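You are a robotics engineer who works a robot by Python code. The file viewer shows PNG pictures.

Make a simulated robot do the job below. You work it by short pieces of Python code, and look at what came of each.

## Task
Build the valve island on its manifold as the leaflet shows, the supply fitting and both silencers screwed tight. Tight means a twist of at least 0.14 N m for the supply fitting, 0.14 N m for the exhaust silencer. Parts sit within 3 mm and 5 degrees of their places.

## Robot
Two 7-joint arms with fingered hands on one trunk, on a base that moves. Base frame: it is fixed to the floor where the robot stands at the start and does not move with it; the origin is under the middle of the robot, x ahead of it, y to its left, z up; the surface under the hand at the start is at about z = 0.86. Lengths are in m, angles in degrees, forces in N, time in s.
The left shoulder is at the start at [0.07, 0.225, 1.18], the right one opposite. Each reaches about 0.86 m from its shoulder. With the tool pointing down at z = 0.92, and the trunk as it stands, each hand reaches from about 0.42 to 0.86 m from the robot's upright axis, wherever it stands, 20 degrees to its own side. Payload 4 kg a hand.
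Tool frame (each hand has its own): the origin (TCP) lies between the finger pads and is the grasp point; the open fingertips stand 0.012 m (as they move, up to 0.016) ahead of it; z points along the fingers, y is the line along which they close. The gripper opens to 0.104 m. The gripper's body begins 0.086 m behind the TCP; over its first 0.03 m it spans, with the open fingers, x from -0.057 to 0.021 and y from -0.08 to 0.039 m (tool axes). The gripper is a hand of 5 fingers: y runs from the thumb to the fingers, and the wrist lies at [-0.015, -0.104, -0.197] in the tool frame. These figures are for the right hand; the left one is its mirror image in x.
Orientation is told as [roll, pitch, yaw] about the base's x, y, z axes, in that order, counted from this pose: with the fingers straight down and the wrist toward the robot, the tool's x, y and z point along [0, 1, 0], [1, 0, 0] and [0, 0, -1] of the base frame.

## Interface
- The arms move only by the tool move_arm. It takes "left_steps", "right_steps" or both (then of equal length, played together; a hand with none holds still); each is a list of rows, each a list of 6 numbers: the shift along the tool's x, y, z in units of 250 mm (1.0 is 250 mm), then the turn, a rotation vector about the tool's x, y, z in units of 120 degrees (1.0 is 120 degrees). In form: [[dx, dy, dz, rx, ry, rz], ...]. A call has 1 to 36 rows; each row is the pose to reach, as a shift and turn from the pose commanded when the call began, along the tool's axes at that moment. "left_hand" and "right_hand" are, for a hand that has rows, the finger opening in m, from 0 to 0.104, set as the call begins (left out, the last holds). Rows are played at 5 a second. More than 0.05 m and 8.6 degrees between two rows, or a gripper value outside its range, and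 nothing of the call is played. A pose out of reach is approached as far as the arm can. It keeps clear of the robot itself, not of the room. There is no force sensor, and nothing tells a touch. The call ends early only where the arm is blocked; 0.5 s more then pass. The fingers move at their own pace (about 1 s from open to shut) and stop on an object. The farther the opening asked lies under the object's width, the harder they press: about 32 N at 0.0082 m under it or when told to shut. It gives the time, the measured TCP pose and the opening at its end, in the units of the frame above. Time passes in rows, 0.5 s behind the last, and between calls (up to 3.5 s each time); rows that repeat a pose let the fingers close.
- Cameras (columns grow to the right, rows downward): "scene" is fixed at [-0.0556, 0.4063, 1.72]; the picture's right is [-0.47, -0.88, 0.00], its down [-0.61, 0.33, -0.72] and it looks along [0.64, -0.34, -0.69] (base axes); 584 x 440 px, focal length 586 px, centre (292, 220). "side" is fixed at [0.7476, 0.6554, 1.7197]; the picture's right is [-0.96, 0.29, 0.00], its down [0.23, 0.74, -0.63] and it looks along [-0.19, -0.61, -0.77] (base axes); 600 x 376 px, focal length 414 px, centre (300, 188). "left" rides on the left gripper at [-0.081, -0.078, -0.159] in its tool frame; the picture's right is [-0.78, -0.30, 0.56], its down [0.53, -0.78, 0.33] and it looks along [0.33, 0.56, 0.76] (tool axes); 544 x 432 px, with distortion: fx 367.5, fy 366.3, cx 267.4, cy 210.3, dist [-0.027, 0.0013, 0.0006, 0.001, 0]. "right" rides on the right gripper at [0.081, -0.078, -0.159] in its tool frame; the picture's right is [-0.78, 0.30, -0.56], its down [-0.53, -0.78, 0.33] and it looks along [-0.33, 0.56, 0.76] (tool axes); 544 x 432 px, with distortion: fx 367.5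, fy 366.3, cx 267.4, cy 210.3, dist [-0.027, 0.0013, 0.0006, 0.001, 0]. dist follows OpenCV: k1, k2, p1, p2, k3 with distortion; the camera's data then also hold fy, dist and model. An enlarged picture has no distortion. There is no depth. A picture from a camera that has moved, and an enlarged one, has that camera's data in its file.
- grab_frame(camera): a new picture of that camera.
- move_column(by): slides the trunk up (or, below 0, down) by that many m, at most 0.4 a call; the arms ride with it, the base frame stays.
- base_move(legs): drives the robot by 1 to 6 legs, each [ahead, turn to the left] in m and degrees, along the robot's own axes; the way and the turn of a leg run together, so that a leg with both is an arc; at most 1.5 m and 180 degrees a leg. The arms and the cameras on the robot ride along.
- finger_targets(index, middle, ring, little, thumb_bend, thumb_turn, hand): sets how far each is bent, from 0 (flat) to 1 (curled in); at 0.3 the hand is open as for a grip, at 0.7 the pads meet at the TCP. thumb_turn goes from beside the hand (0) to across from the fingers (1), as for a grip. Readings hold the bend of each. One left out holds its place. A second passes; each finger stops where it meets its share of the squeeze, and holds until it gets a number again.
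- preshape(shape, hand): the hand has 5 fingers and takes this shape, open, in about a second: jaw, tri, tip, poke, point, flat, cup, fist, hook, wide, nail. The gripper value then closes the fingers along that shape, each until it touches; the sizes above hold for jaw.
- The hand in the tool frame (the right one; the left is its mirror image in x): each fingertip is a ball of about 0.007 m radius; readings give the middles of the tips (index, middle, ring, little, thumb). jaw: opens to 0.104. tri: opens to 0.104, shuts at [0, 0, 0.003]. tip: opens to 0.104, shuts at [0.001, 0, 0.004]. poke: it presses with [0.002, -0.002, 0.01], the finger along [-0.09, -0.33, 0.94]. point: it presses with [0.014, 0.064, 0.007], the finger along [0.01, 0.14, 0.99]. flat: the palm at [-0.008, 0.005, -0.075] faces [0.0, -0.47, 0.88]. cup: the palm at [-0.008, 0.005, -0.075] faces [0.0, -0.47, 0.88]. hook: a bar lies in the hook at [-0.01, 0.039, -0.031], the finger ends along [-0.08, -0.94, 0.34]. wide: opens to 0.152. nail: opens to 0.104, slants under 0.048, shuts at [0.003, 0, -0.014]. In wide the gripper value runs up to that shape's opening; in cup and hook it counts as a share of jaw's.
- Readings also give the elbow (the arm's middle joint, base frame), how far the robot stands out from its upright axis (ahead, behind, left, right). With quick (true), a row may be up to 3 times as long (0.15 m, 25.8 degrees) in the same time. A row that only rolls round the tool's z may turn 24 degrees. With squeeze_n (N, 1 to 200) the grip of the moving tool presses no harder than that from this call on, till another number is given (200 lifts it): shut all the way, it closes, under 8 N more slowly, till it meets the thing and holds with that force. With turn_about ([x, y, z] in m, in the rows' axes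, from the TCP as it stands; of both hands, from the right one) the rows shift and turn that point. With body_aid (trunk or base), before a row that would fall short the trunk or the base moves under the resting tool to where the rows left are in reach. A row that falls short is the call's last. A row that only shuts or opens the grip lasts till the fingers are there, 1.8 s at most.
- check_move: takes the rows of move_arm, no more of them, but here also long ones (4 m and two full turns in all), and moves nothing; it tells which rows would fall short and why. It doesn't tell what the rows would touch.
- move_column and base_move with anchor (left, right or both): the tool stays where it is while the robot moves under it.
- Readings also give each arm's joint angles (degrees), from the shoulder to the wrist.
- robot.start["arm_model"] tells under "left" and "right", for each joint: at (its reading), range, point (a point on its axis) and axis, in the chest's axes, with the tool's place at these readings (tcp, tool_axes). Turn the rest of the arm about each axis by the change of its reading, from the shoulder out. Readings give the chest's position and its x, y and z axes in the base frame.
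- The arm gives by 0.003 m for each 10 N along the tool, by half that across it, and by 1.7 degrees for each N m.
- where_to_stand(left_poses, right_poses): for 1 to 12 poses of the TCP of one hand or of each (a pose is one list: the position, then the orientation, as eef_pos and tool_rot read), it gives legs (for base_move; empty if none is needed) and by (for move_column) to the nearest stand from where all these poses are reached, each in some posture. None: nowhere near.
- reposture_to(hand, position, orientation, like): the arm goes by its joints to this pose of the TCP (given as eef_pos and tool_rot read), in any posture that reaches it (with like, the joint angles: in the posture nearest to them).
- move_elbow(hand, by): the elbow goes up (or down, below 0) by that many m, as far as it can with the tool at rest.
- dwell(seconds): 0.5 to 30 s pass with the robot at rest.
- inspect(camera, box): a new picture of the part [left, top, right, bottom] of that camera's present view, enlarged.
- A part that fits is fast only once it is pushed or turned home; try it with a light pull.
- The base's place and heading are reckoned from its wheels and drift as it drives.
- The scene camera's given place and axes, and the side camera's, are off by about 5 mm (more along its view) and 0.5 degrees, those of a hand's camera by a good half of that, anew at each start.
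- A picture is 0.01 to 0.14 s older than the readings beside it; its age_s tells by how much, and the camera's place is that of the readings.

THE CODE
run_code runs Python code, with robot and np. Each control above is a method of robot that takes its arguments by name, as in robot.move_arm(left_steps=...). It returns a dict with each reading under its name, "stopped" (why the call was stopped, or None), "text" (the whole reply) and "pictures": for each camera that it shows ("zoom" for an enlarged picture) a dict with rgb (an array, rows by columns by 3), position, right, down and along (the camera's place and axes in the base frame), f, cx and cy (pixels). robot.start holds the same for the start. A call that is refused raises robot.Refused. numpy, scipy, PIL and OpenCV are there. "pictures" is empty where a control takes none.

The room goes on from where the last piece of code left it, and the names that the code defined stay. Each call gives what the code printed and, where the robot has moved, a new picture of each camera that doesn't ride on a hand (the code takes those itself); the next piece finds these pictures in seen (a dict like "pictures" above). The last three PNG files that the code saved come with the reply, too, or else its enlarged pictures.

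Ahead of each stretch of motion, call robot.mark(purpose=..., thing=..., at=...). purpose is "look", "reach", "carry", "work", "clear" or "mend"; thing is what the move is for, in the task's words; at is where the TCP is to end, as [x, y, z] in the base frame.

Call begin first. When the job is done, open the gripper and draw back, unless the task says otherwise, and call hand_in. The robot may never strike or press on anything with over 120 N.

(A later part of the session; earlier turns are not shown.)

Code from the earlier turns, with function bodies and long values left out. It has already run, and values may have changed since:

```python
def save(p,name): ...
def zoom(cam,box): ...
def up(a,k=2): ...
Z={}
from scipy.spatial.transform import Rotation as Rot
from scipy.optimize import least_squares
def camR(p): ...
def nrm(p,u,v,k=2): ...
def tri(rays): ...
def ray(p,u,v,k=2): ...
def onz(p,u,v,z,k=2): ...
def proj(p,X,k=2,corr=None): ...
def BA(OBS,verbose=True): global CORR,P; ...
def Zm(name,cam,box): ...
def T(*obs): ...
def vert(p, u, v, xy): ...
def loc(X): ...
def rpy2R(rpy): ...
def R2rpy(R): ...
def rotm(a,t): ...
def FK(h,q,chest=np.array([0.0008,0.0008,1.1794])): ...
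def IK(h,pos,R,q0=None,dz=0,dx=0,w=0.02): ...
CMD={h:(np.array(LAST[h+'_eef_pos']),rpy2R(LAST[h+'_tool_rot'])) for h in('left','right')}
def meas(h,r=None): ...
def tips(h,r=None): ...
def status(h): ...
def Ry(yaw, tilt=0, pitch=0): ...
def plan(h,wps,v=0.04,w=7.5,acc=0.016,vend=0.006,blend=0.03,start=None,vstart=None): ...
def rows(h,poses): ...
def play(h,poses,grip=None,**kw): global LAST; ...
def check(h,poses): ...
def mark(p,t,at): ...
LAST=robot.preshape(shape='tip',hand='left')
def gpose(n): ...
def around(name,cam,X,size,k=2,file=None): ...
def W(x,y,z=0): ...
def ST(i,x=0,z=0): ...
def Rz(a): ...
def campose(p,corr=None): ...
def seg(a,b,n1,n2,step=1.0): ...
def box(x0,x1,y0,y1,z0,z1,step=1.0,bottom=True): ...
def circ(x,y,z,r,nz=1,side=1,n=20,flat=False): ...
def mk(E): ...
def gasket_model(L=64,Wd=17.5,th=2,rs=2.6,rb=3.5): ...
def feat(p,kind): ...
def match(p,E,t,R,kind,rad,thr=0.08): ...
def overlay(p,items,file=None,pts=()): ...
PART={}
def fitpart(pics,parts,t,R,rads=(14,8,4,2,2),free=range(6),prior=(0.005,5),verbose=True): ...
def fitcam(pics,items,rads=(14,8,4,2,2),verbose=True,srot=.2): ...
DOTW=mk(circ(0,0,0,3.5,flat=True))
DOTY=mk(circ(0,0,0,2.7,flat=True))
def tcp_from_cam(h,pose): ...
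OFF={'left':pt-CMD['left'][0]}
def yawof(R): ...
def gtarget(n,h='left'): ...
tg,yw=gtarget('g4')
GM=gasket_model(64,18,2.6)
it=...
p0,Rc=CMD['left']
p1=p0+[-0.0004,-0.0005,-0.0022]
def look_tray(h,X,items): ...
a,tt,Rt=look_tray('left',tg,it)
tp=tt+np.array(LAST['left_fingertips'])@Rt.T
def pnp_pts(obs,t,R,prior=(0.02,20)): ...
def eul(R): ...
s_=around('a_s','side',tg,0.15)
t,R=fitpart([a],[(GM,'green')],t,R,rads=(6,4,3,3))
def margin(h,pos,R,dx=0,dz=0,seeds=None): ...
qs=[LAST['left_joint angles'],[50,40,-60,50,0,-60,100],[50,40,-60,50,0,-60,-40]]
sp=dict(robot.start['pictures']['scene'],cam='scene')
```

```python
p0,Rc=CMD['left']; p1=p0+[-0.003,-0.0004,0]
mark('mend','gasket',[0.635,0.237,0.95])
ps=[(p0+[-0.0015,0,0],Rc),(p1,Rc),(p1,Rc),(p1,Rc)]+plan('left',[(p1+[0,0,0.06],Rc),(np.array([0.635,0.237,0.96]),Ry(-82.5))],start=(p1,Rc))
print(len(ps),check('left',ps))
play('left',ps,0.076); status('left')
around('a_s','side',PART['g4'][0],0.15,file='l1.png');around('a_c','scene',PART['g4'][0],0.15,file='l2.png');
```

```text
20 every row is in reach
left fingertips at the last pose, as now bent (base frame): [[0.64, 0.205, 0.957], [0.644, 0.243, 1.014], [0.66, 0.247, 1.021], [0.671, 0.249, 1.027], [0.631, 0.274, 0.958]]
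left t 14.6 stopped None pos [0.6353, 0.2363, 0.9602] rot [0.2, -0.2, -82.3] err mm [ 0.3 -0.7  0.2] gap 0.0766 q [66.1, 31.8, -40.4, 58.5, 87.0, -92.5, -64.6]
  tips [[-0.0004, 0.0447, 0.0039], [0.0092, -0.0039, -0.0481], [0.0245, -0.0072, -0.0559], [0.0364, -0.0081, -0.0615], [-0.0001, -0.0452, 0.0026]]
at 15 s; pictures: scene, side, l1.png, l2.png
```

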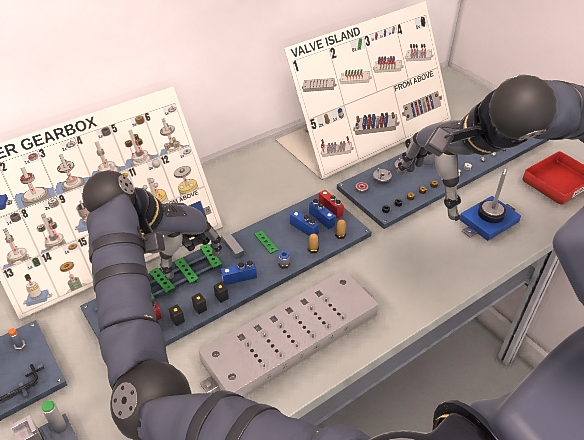

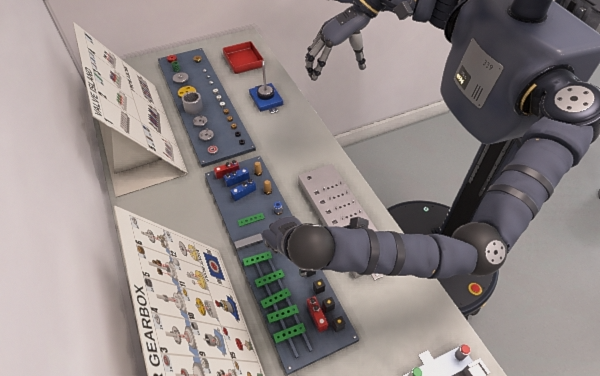

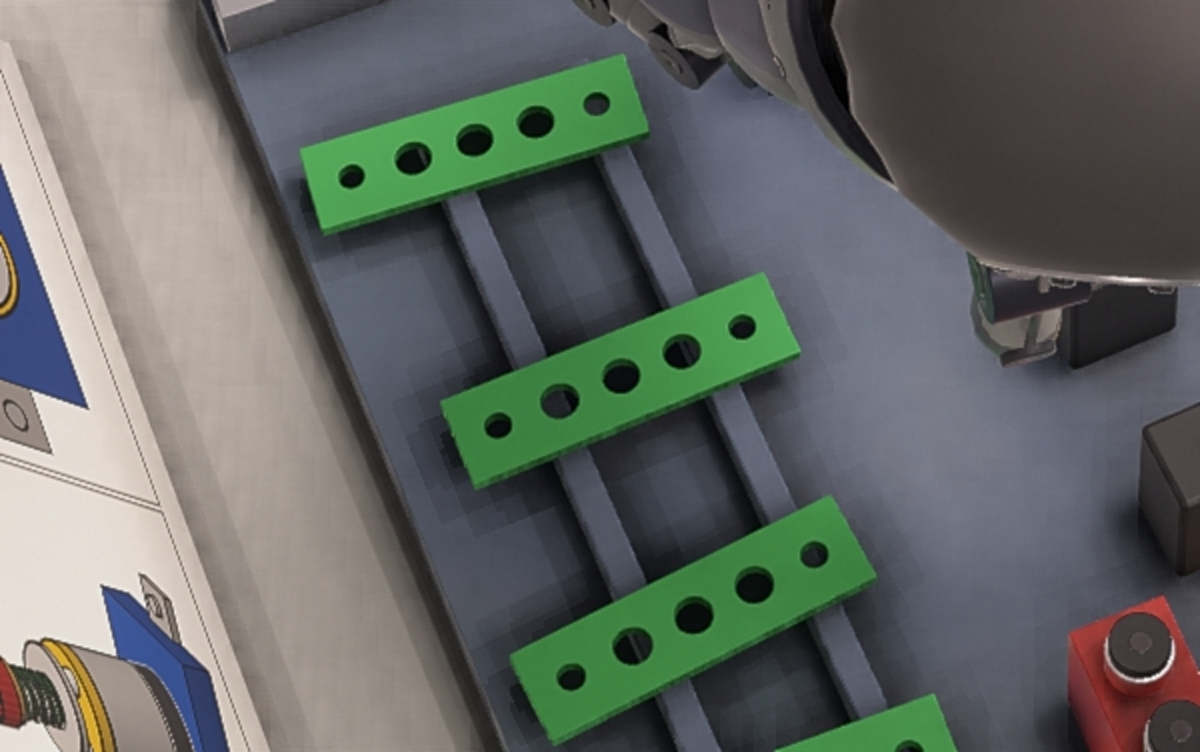

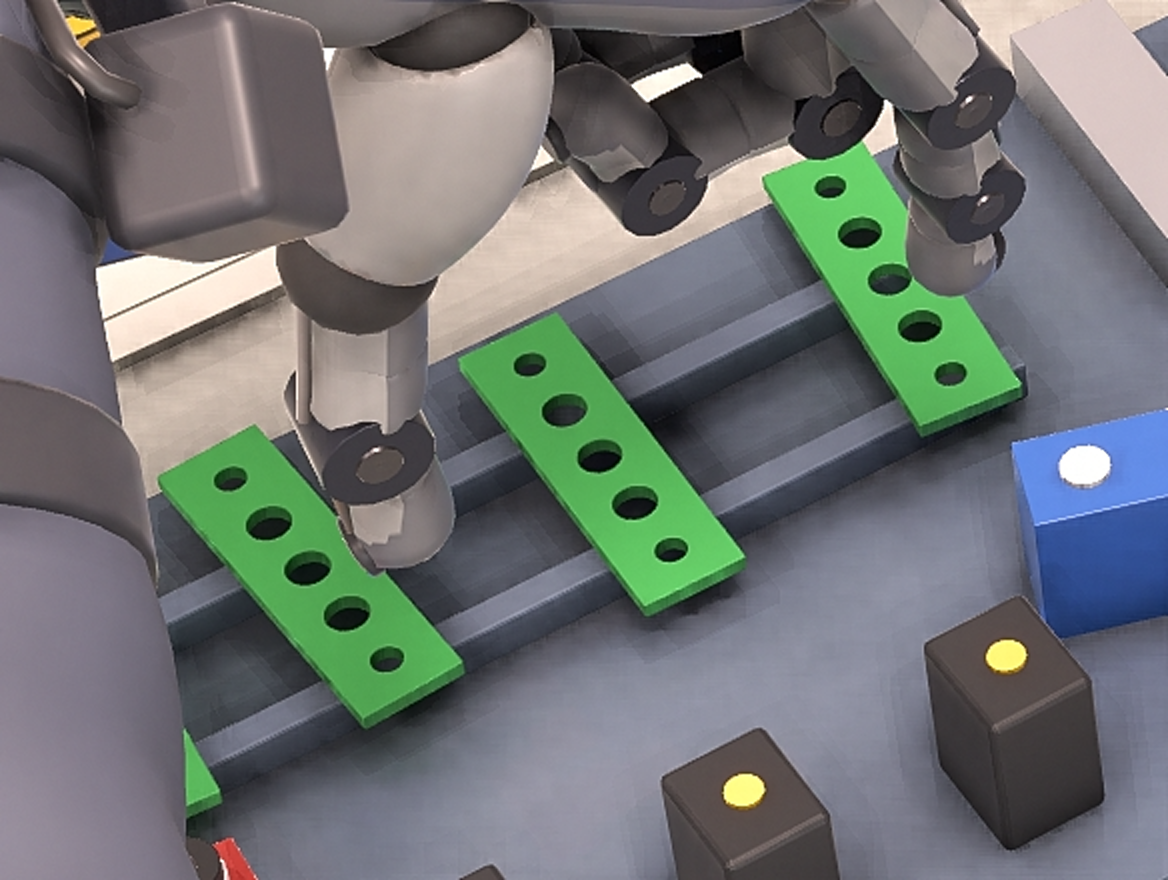

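```python
PART['g4']=fitpart([Z['a_s'],Z['a_c']],[(GM,'green')],np.array([0.692,0.2355,0.8837]),Rz(7.5),rads=(20,12,6,4,3),free=[0,1,2,5]); print(PART['g4'][0],yawof(PART['g4'][1]))
def base(legs):
    global LAST
    b0=np.array(LAST['robot x, y, heading']); LAST=robot.base_move(legs=legs); b1=np.array(LAST['robot x, y, heading']); Rd=Rz(b1[2]-b0[2])
    for h in CMD: CMD[h]=(np.array([*b1[:2],0])+Rd@(CMD[h][0]-np.array([*b0[:2],0])),Rd@CMD[h][1])
    print(LAST['stopped'],b1)
mark('reach','gasket',PART['g4'][0])
base([[0.06,0]]); status('left')
LAST=robot.preshape(shape='nail',hand='left'); status('left')
t_,R_=PART['g4']
hov=t_+R_@np.array([-0.003,0,0])+[0,0,0.022]
play('left',plan('left',[(hov,Ry(yawof(R_)-90))],v=.02),0.028); status('left'); print(LAST['left_bend'])
around('a_l','left',hov,0.10,file='l1.png');around('a_c','scene',hov,0.1,file='l2.png');around('a_s','side',hov,0.1,file='l3.png');
```

```text
fit n [255, 238] med 0.44 bias [0.8 0.7]
[0.6932 0.2362 0.8838] 7.157852241259636
None [ 0.0602  0.0002 -0.2   ]
left t 16.2 stopped None pos [0.6954, 0.2383, 0.9595] rot [0.0, 0.1, -82.5] err mm [ 1.5748  2.8103 -0.5   ] gap 0.0766 q [66.4, 31.6, -40.5, 58.0, 86.8, -92.7, -64.7]
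  tips [[-0.0004, 0.0447, 0.0039], [0.0092, -0.0039, -0.0481], [0.0245, -0.0072, -0.0559], [0.0364, -0.0081, -0.0615], [-0.0001, -0.0452, 0.0026]]
left t 17.1 stopped None pos [0.6952, 0.2383, 0.9596] rot [0.0, 0.2, -82.3] err mm [ 1.3748  2.8103 -0.4   ] gap 0.0958 q [66.4, 31.7, -40.5, 58.1, 86.8, -92.7, -64.6]
  tips [[-0.0003, 0.0558, 0.0026], [0.0092, -0.0039, -0.0481], [0.0245, -0.0072, -0.0559], [0.0364, -0.0081, -0.0615], [0.0007, -0.0592, 0.0021]]
left t 18.7 stopped None pos [0.6905, 0.2392, 0.9064] rot [0.0, 0.1, -82.3] err mm [0.2694 3.4213 0.5852] gap 0.0395 q [60.9, 31.7, -40.4, 57.8, 85.7, -88.5, -68.2]
  tips [[-0.0012, 0.0269, -0.0137], [0.0092, -0.0039, -0.0481], [0.0245, -0.0072, -0.0559], [0.0361, -0.0078, -0.0619], [-0.0015, -0.025, -0.0143]]
[0.66, 0.94, 0.95, 0.96, 0.42, 1.0]
at 19 s; pictures: scene, side, l1.png, l2.png, l3.png
```

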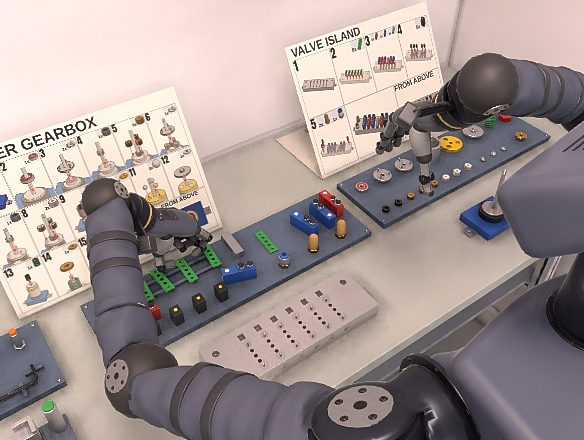

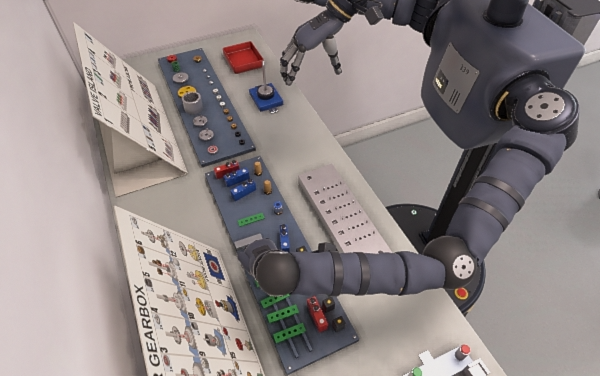

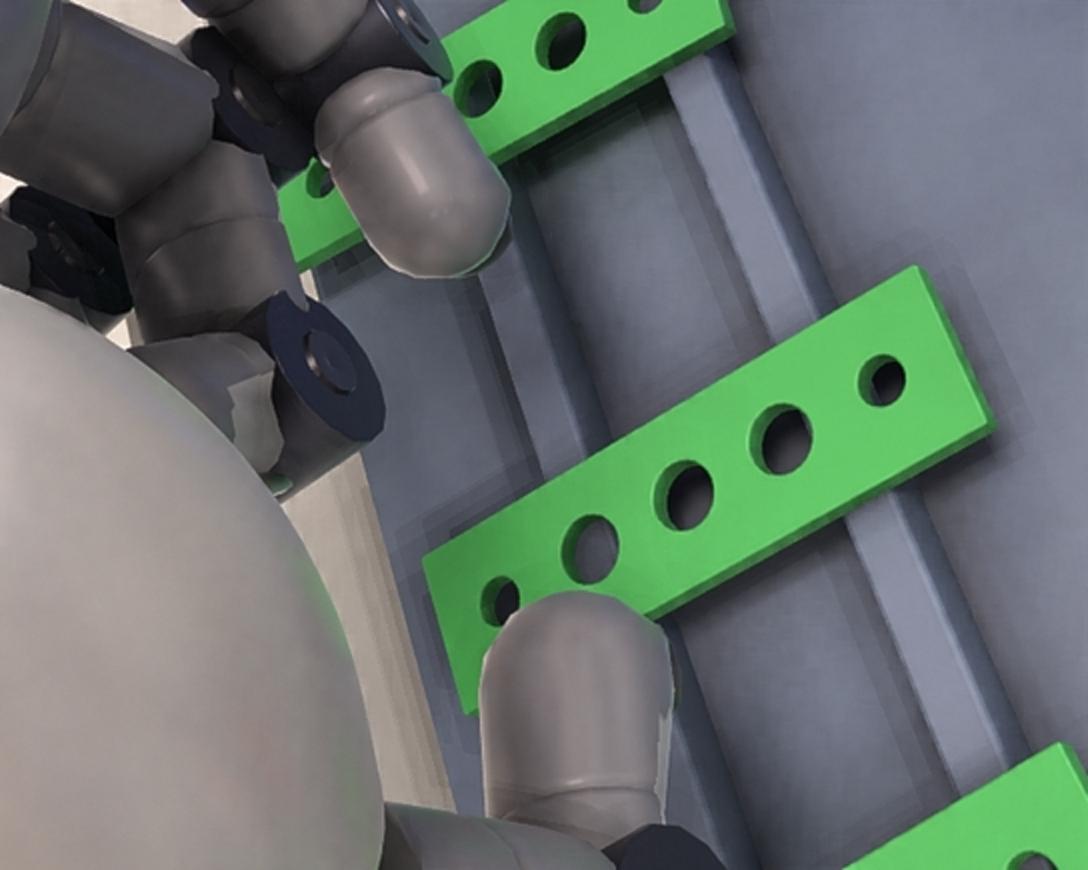

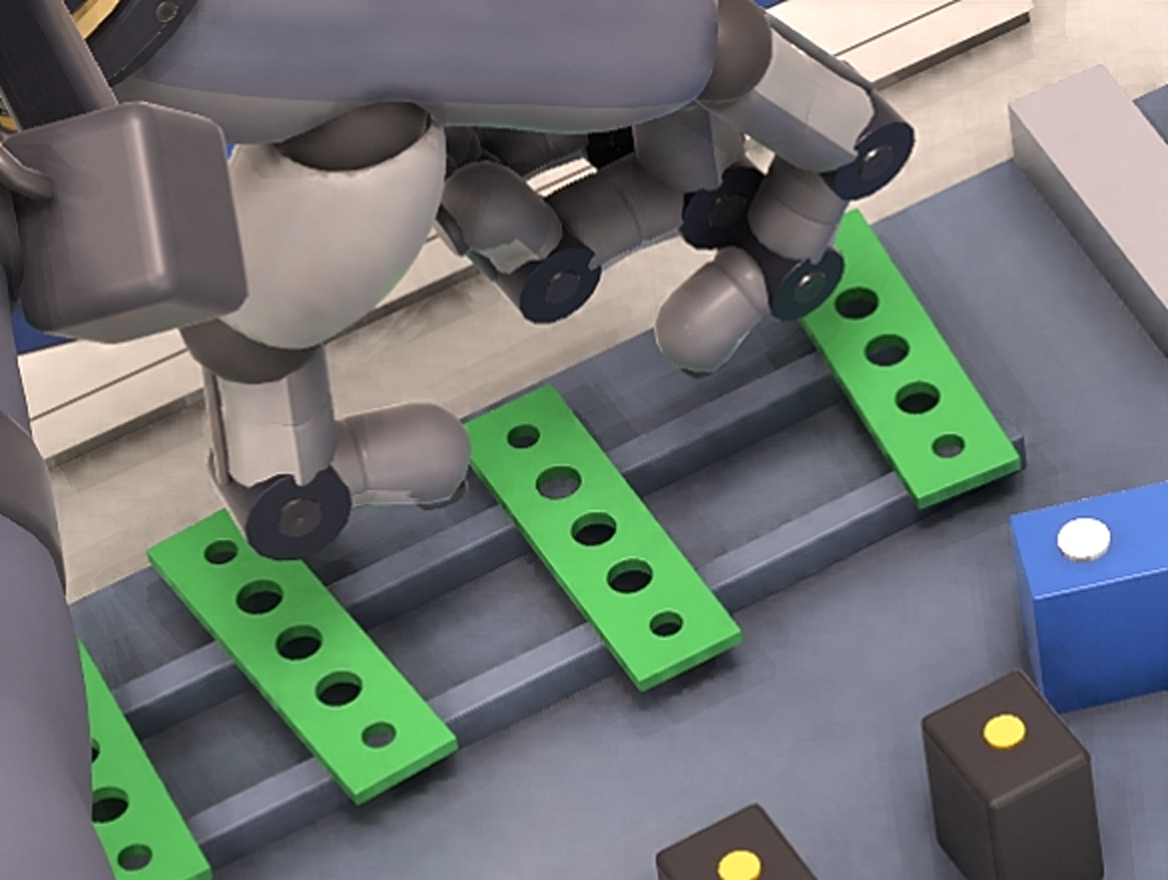

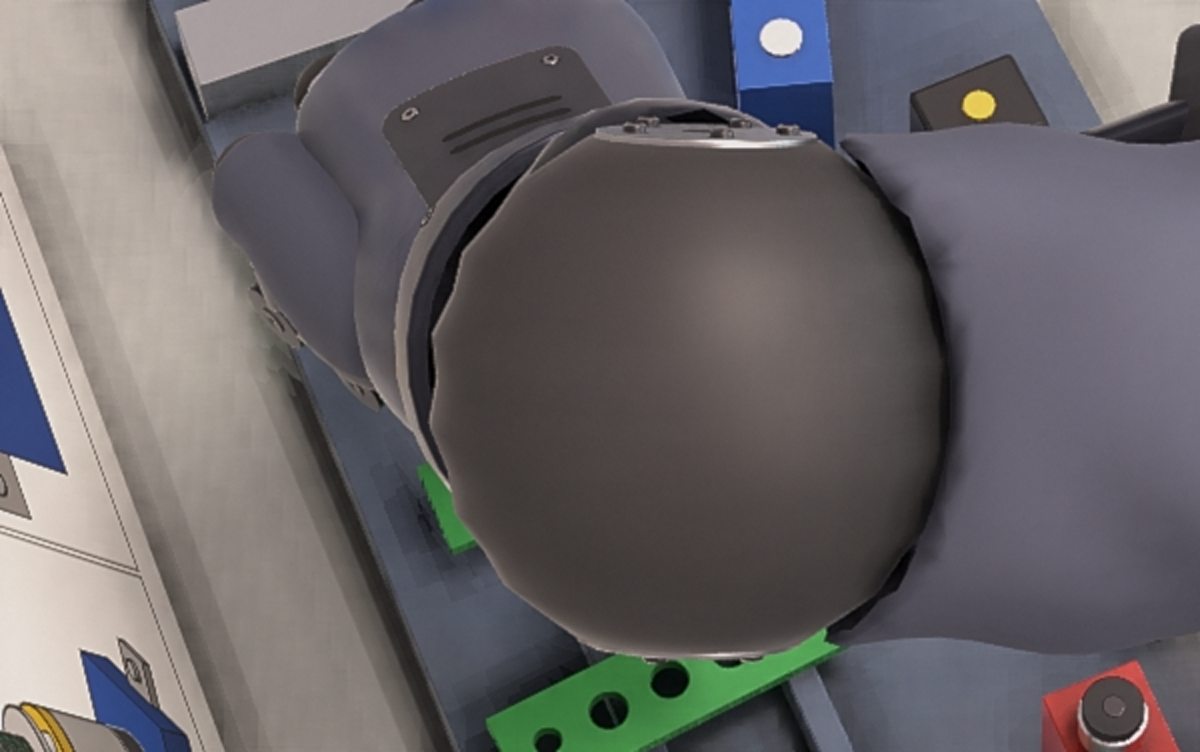

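```python
a=around('a_l','left',hov,0.10); c_=around('a_c','scene',hov,0.1); p=Zm('a_w','left',[250,100,544,400])
it=[(GM,'green')+PART[n] for n in('g3','g4','g5')]+[(DOTW,'bright',P['blue0_dot'],np.eye(3))]
ps=fitcam([p,a],it,rads=(25,15,8,4,3)); tt,Rt=tcp_from_cam('left',ps); print('tcp map',tt,R2rpy(Rt),'minus reading',(tt-meas('left')[0])*1000,'minus cmd',(tt-CMD['left'][0])*1000)
tp=tt+np.array(LAST['left_fingertips'])@Rt.T
overlay(a,it,'l1.png',[(tp[0],.007),(tp[4],.0085)]);overlay(c_,it,'l2.png',[(tp[0],.007),(tp[4],.0085)]);overlay(p,it,'l3.png',[(tp[0],.007),(tp[4],.0085)]);
```

```text
cam n [182, 230, 166, 20, 29, 229, 108] med 0.37 shift [ 2.806  -1.9222  1.1067] [ 0.148  -0.1149  0.0494]
tcp map [0.6923 0.2377 0.9058] [  0.3935   0.379  -82.3957] minus reading [ 1.8223 -1.5122 -0.5926] minus cmd [ 2.0917  1.9091 -0.0074]
at 19 s; pictures: l1.png, l2.png, l3.png
```

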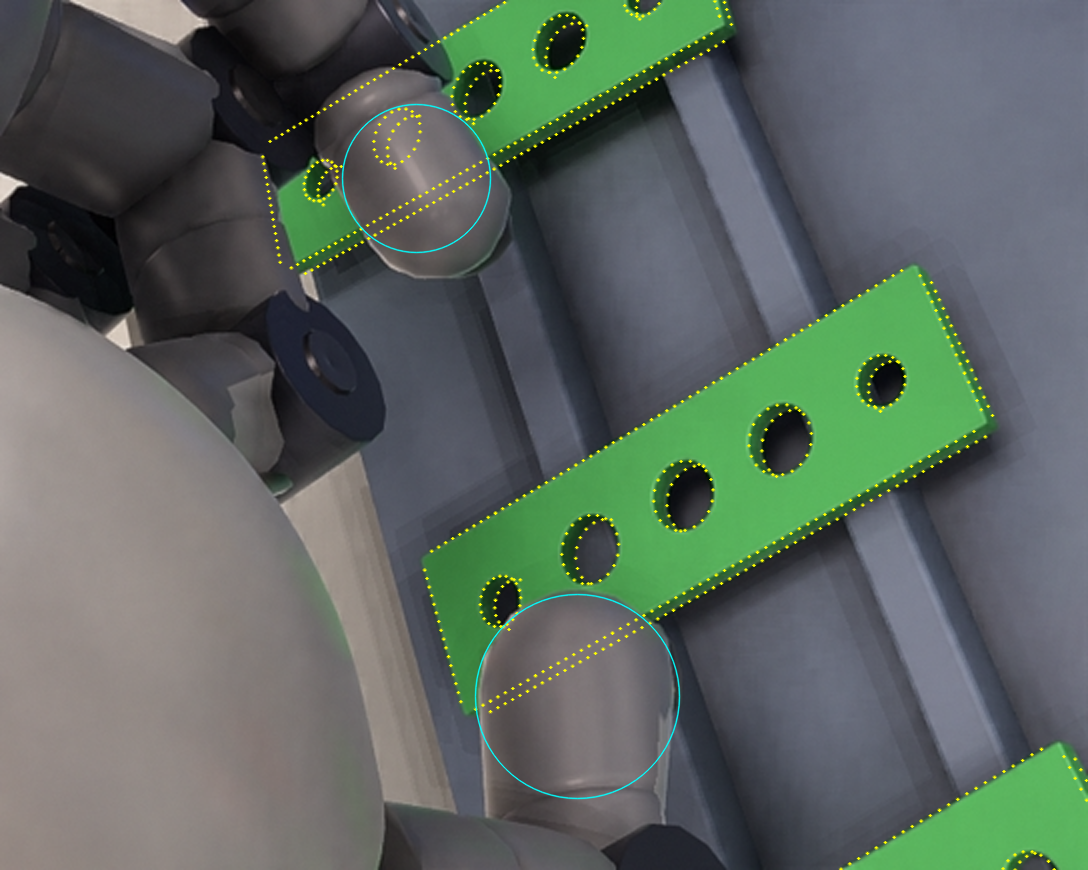

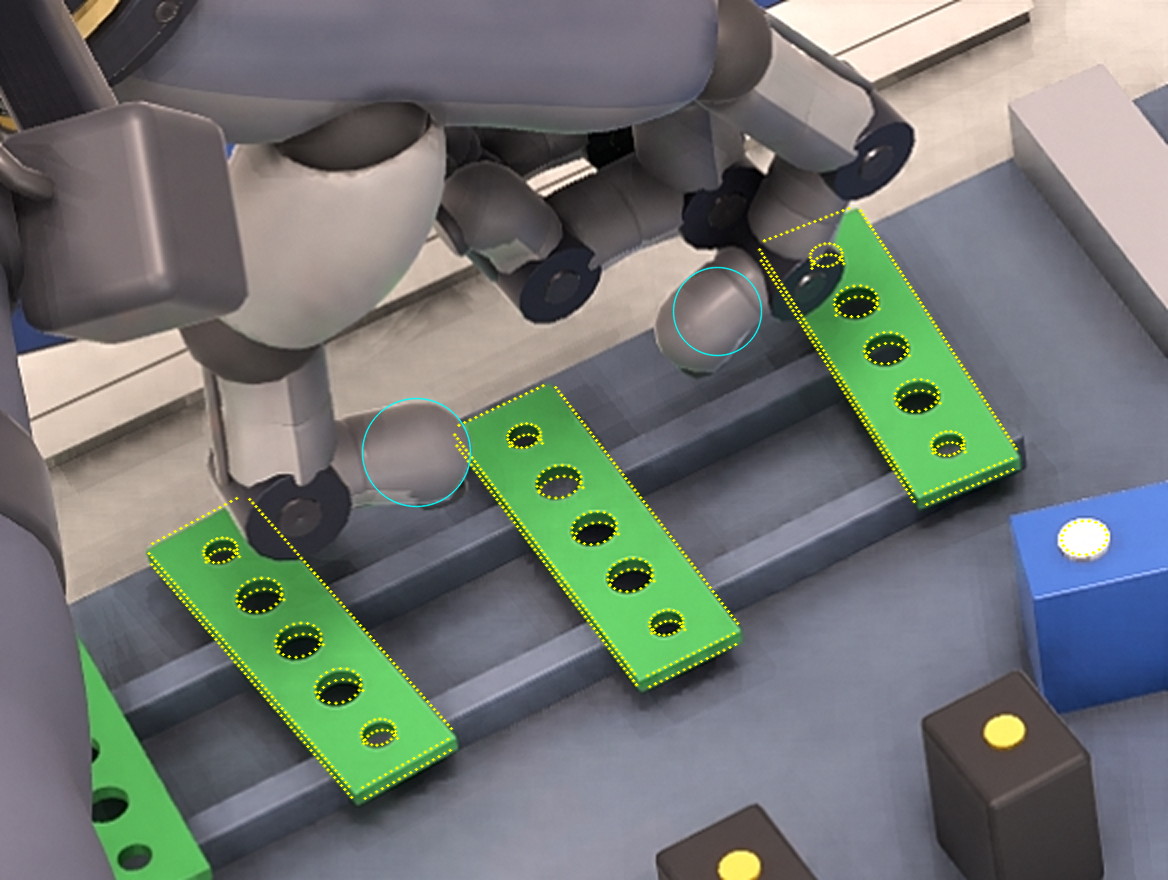

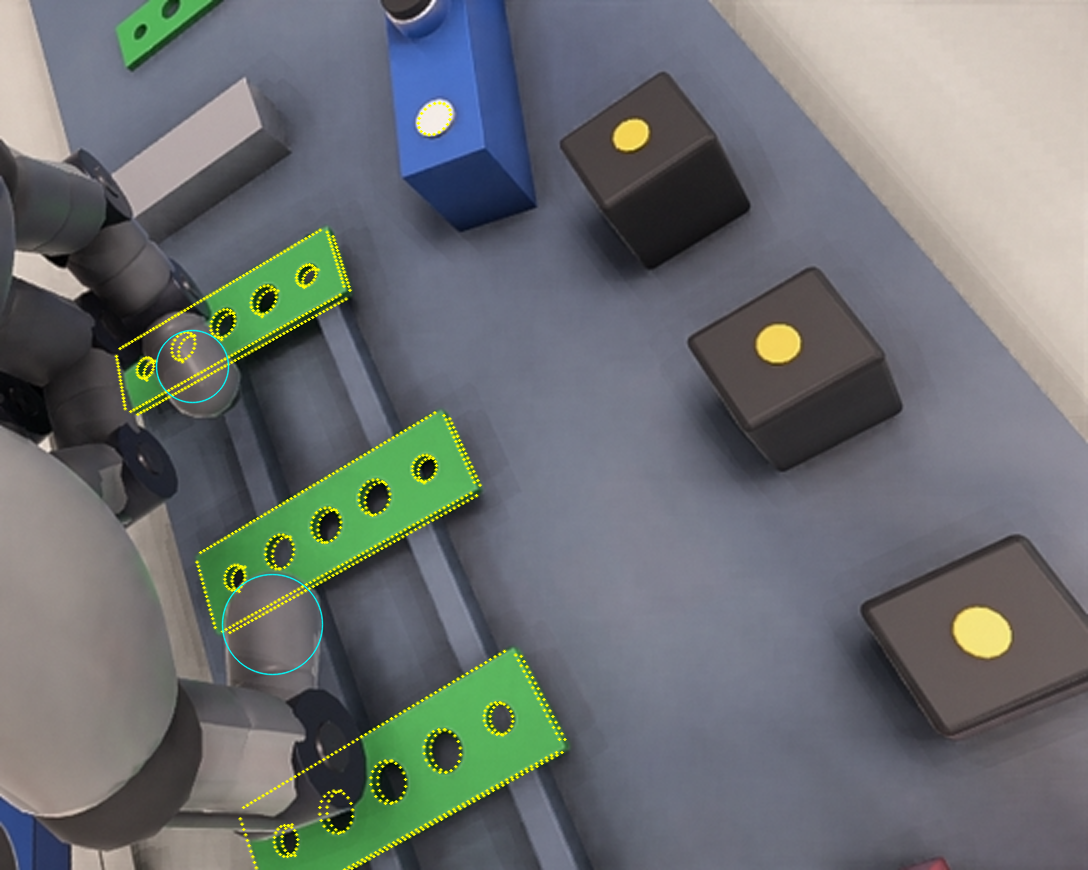

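```python
def ontool(p,u,v,xt,tt,Rt):
    o,d=ray(p,u,v); o=Rt.T@(o-tt); d=Rt.T@d; return (o+d*(xt/1000-o[0])/d[0])*1000
def tri_tool(obs):
    x,e=tri([ray(*o) for o in obs]); return Rt.T@(x-tt)*1000,round(e*1000,2)
print('thumb IP disc',tri_tool([(c_,300,516),(p,330,750)]))
print('index DIP disc',tri_tool([(c_,808,287),(a,405,18)]))
print('index ball',tri_tool([(c_,699,328),(a,436,206)]))
print('thumb ball',tri_tool([(c_,418,453),(a,577,690)]))
print('middle DIP disc',tri_tool([(c_,560,285),(a,333,362)]))
for nm,uv,x in [('th nail tip',(467,488),-4),('th nail under',(445,503),-5),('th nail under2',(400,503),-6),('th disc low',(290,558),-10),('ix nail',(690,373),-3),('ix nail2',(712,370),-4),('ix disc low',(795,320),-8)]:
    print(nm,ontool(c_,*uv,x,tt,Rt))
c2=around('f2','scene',tp[4]*.5+tp[0]*.5,0.06,file='l1.png')
save(up(Zm('r_','right',[0,0,130,104])['rgb']),'l2.png')
print('rails',[onz(a,*uv,.881) for uv in[(541,478),(588,455),(773,342),(815,318)]])
```

```text
thumb IP disc (array([ -6.5514, -46.7499, -18.2009]), np.float64(0.27))
index DIP disc (array([ -8.0949,  39.6042, -18.1869]), np.float64(0.38))
index ball (array([ -2.2938,  23.0904, -13.4856]), np.float64(0.1))
thumb ball (array([ -1.8709, -24.8251, -14.5661]), np.float64(0.17))
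middle DIP disc (array([  1.2124,   3.1273, -31.7945]), np.float64(0.13))
th nail tip [ -4.     -19.1141  -4.7207]
th nail under [ -5.     -23.3526  -4.9074]
th nail under2 [ -6.     -30.6756 -10.5057]
th disc low [-10.     -50.4216 -14.4597]
ix nail [-3.     20.18   -5.5095]
ix nail2 [-4.     23.4586 -5.059 ]
ix disc low [ -8.      36.6741 -11.8717]
rails [array([0.7109, 0.2272, 0.881 ]), array([0.7047, 0.2269, 0.881 ]), array([0.6806, 0.2236, 0.881 ]), array([0.6754, 0.2231, 0.881 ])]
at 19 s; pictures: l1.png, l2.png
```

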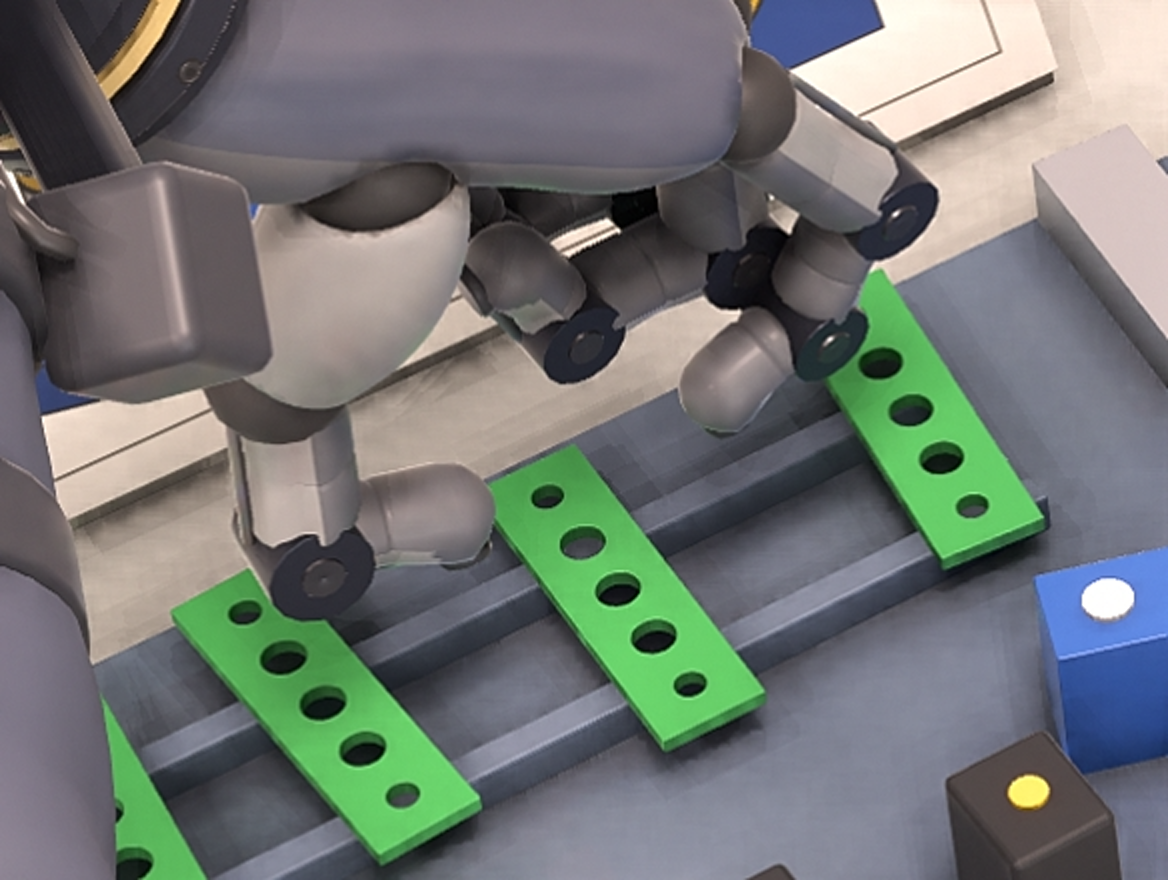

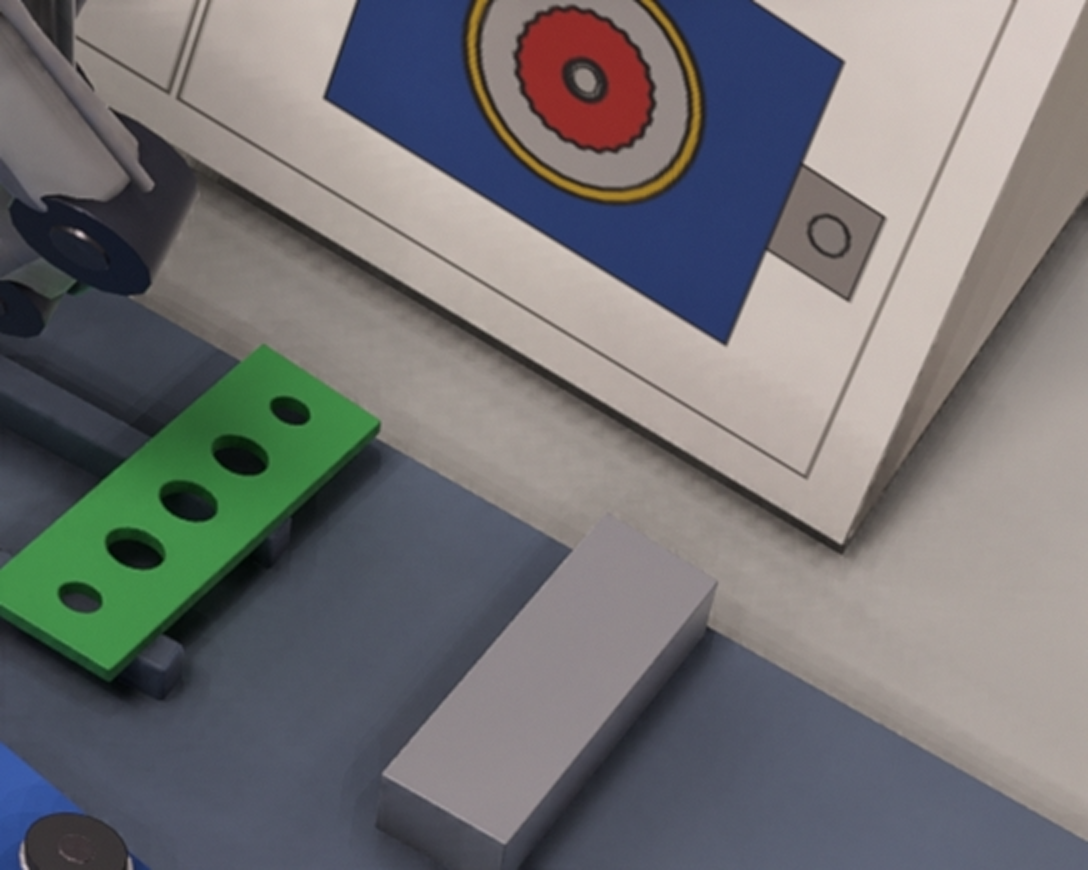

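```python
OFF['left']=tt-CMD['left'][0]
def nail_target(n,along=0,znail=0.8795,pitch=1.6):
    t_,R_=PART[n]; Rg=Ry(yawof(R_)-90,0,pitch); g=t_+R_@np.array([along,0,0]); g[2]=znail
    return g-Rg@np.array([-0.002,-0.0005,-0.0052]),Rg
tg,Rg=nail_target('g4',-0.001)
mark('reach','gasket',tg)
play('left',plan('left',[(tg-OFF['left'],Rg)],v=.01,vend=.003)); status('left')
def look(h,X,items,size=0.11,wide=True,rads=(16,8,4,3),scene=True):
    a=around('a_l',h,X,size); pics=[a]
    if wide: pics.append(Zm('a_w',h,[250,100,544,400] if h=='left' else [0,100,294,400]))
    ps=fitcam(pics,items,rads=rads); tt,Rt=tcp_from_cam(h,ps); OFF[h]=tt-CMD[h][0]
    print('tcp map',tt,R2rpy(Rt),'-reading',(tt-meas(h)[0])*1000,'-cmd',OFF[h]*1000)
    return a,(around('a_c','scene',X,size) if scene else None),tt,Rt
a,c_,tt,Rt=look('left',PART['g4'][0],it); print('to go',(tg-tt)*1000)
overlay(a,it,'l1.png');save(up(c_['rgb']),'l2.png')
```

```text
left t 20.1 stopped None pos [0.692, 0.236, 0.8744] rot [-0.1, 1.9, -82.4] err mm [-0.1519  1.9839  0.1046] gap 0.0279 q [59.4, 30.2, -41.6, 55.7, 83.5, -86.2, -69.9]
  tips [[-0.0019, 0.0208, -0.0139], [0.0089, -0.0042, -0.0466], [0.0251, -0.0072, -0.0544], [0.0361, -0.0078, -0.0619], [-0.0028, -0.0209, -0.0148]]
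  cam n [60, 210, 21, 159, 213, 100, 20] med 0.41 shift [ 4.1563 -1.3533 -0.4505] [ 0.0378  0.0472 -0.138 ]
tcp map [0.6945 0.2346 0.8741] [  0.2332   2.2182 -82.5597] -reading [ 2.4679 -1.4072 -0.2949] -cmd [ 2.3161  0.5767 -0.1904]
to go [-0.2243  1.3324  0.183 ]
at 20 s; pictures: scene, side, l1.png, l2.png
```

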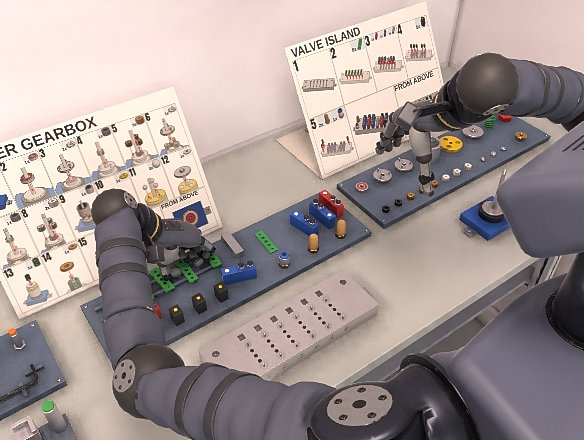

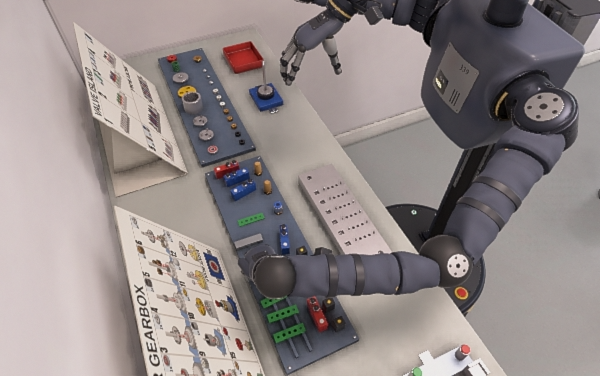

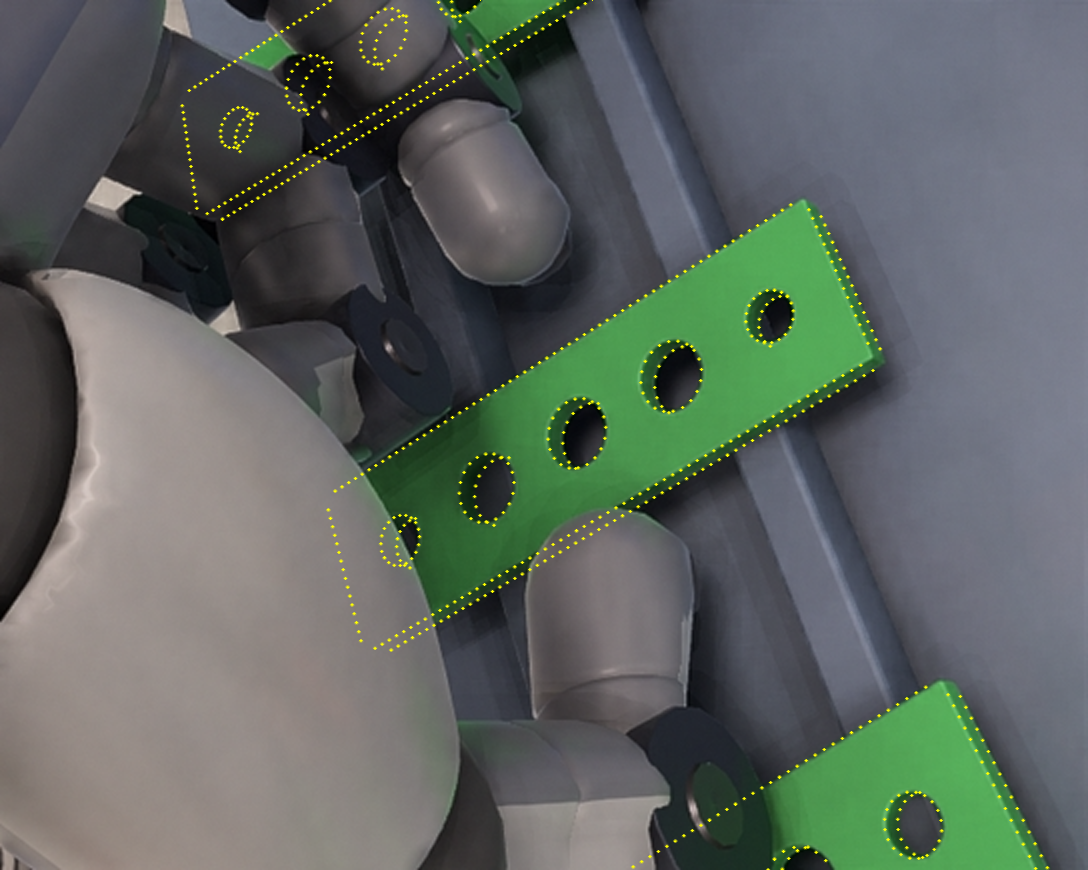

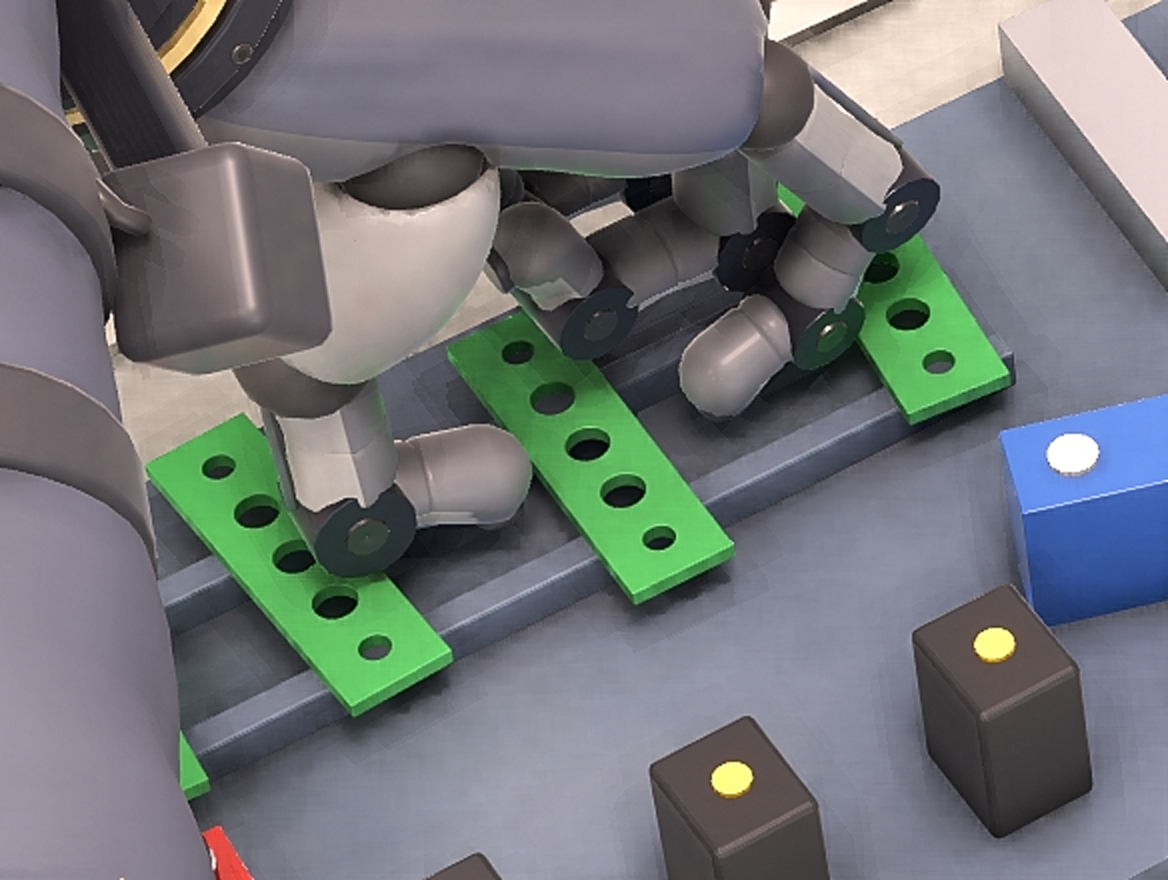

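```python
p0,Rc=CMD['left']
play('left',[(p0+[0,.001,0],Rc)]*6,0.0,squeeze_n=5); status('left')
it=[(GM,'green')+PART[n] for n in('g3','g5')]+[(DOTW,'bright',P['blue0_dot'],np.eye(3))]+[(DOTY,'yellow',P[f'coil{i}'],np.eye(3)) for i in(3,4,5)]
a,c_,tt,Rt=look('left',PART['g4'][0],it)
t,R=fitpart([a,c_],[(GM,'green')],*PART['g4'],rads=(12,8,4,3,3)); print(t,eul(R),'in tool',Rt.T@(t-tt)*1000)
overlay(a,it+[(GM,'green',t,R)],'l1.png');overlay(c_,it+[(GM,'green',t,R)],'l2.png');
```

```text
left t 21.7 stopped None pos [0.693, 0.2381, 0.8768] rot [0.0, 1.9, -82.4] err mm [0.8481 3.0839 2.5046] gap 0.0122 q [59.6, 30.2, -41.6, 55.4, 83.5, -86.3, -70.2]
  tips [[-0.0026, 0.0133, -0.0132], [0.0087, -0.0036, -0.0531], [0.0253, -0.007, -0.061], [0.0367, -0.0073, -0.067], [-0.0032, -0.0164, -0.0151]]
  cam n [58, 35, 182, 117, 20, 20, 20, 20] med 0.3 shift [ 2.4501 -2.2942  0.3419] [ 0.1796 -0.183  -0.0443]
tcp map [0.6948 0.2364 0.8749] [  0.4932   2.2918 -82.4085] -reading [ 1.8108 -1.7235 -1.918 ] -cmd [2.6589 1.3603 0.5865]
  fit n [200, 206] med 0.45 bias [0.5 0.7]
[0.6931 0.2362 0.8835] [ 1.587  -0.3194  7.8389] in tool [-1.6807 -0.3764 -8.6213]
at 22 s; pictures: scene, side, l1.png, l2.png
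```

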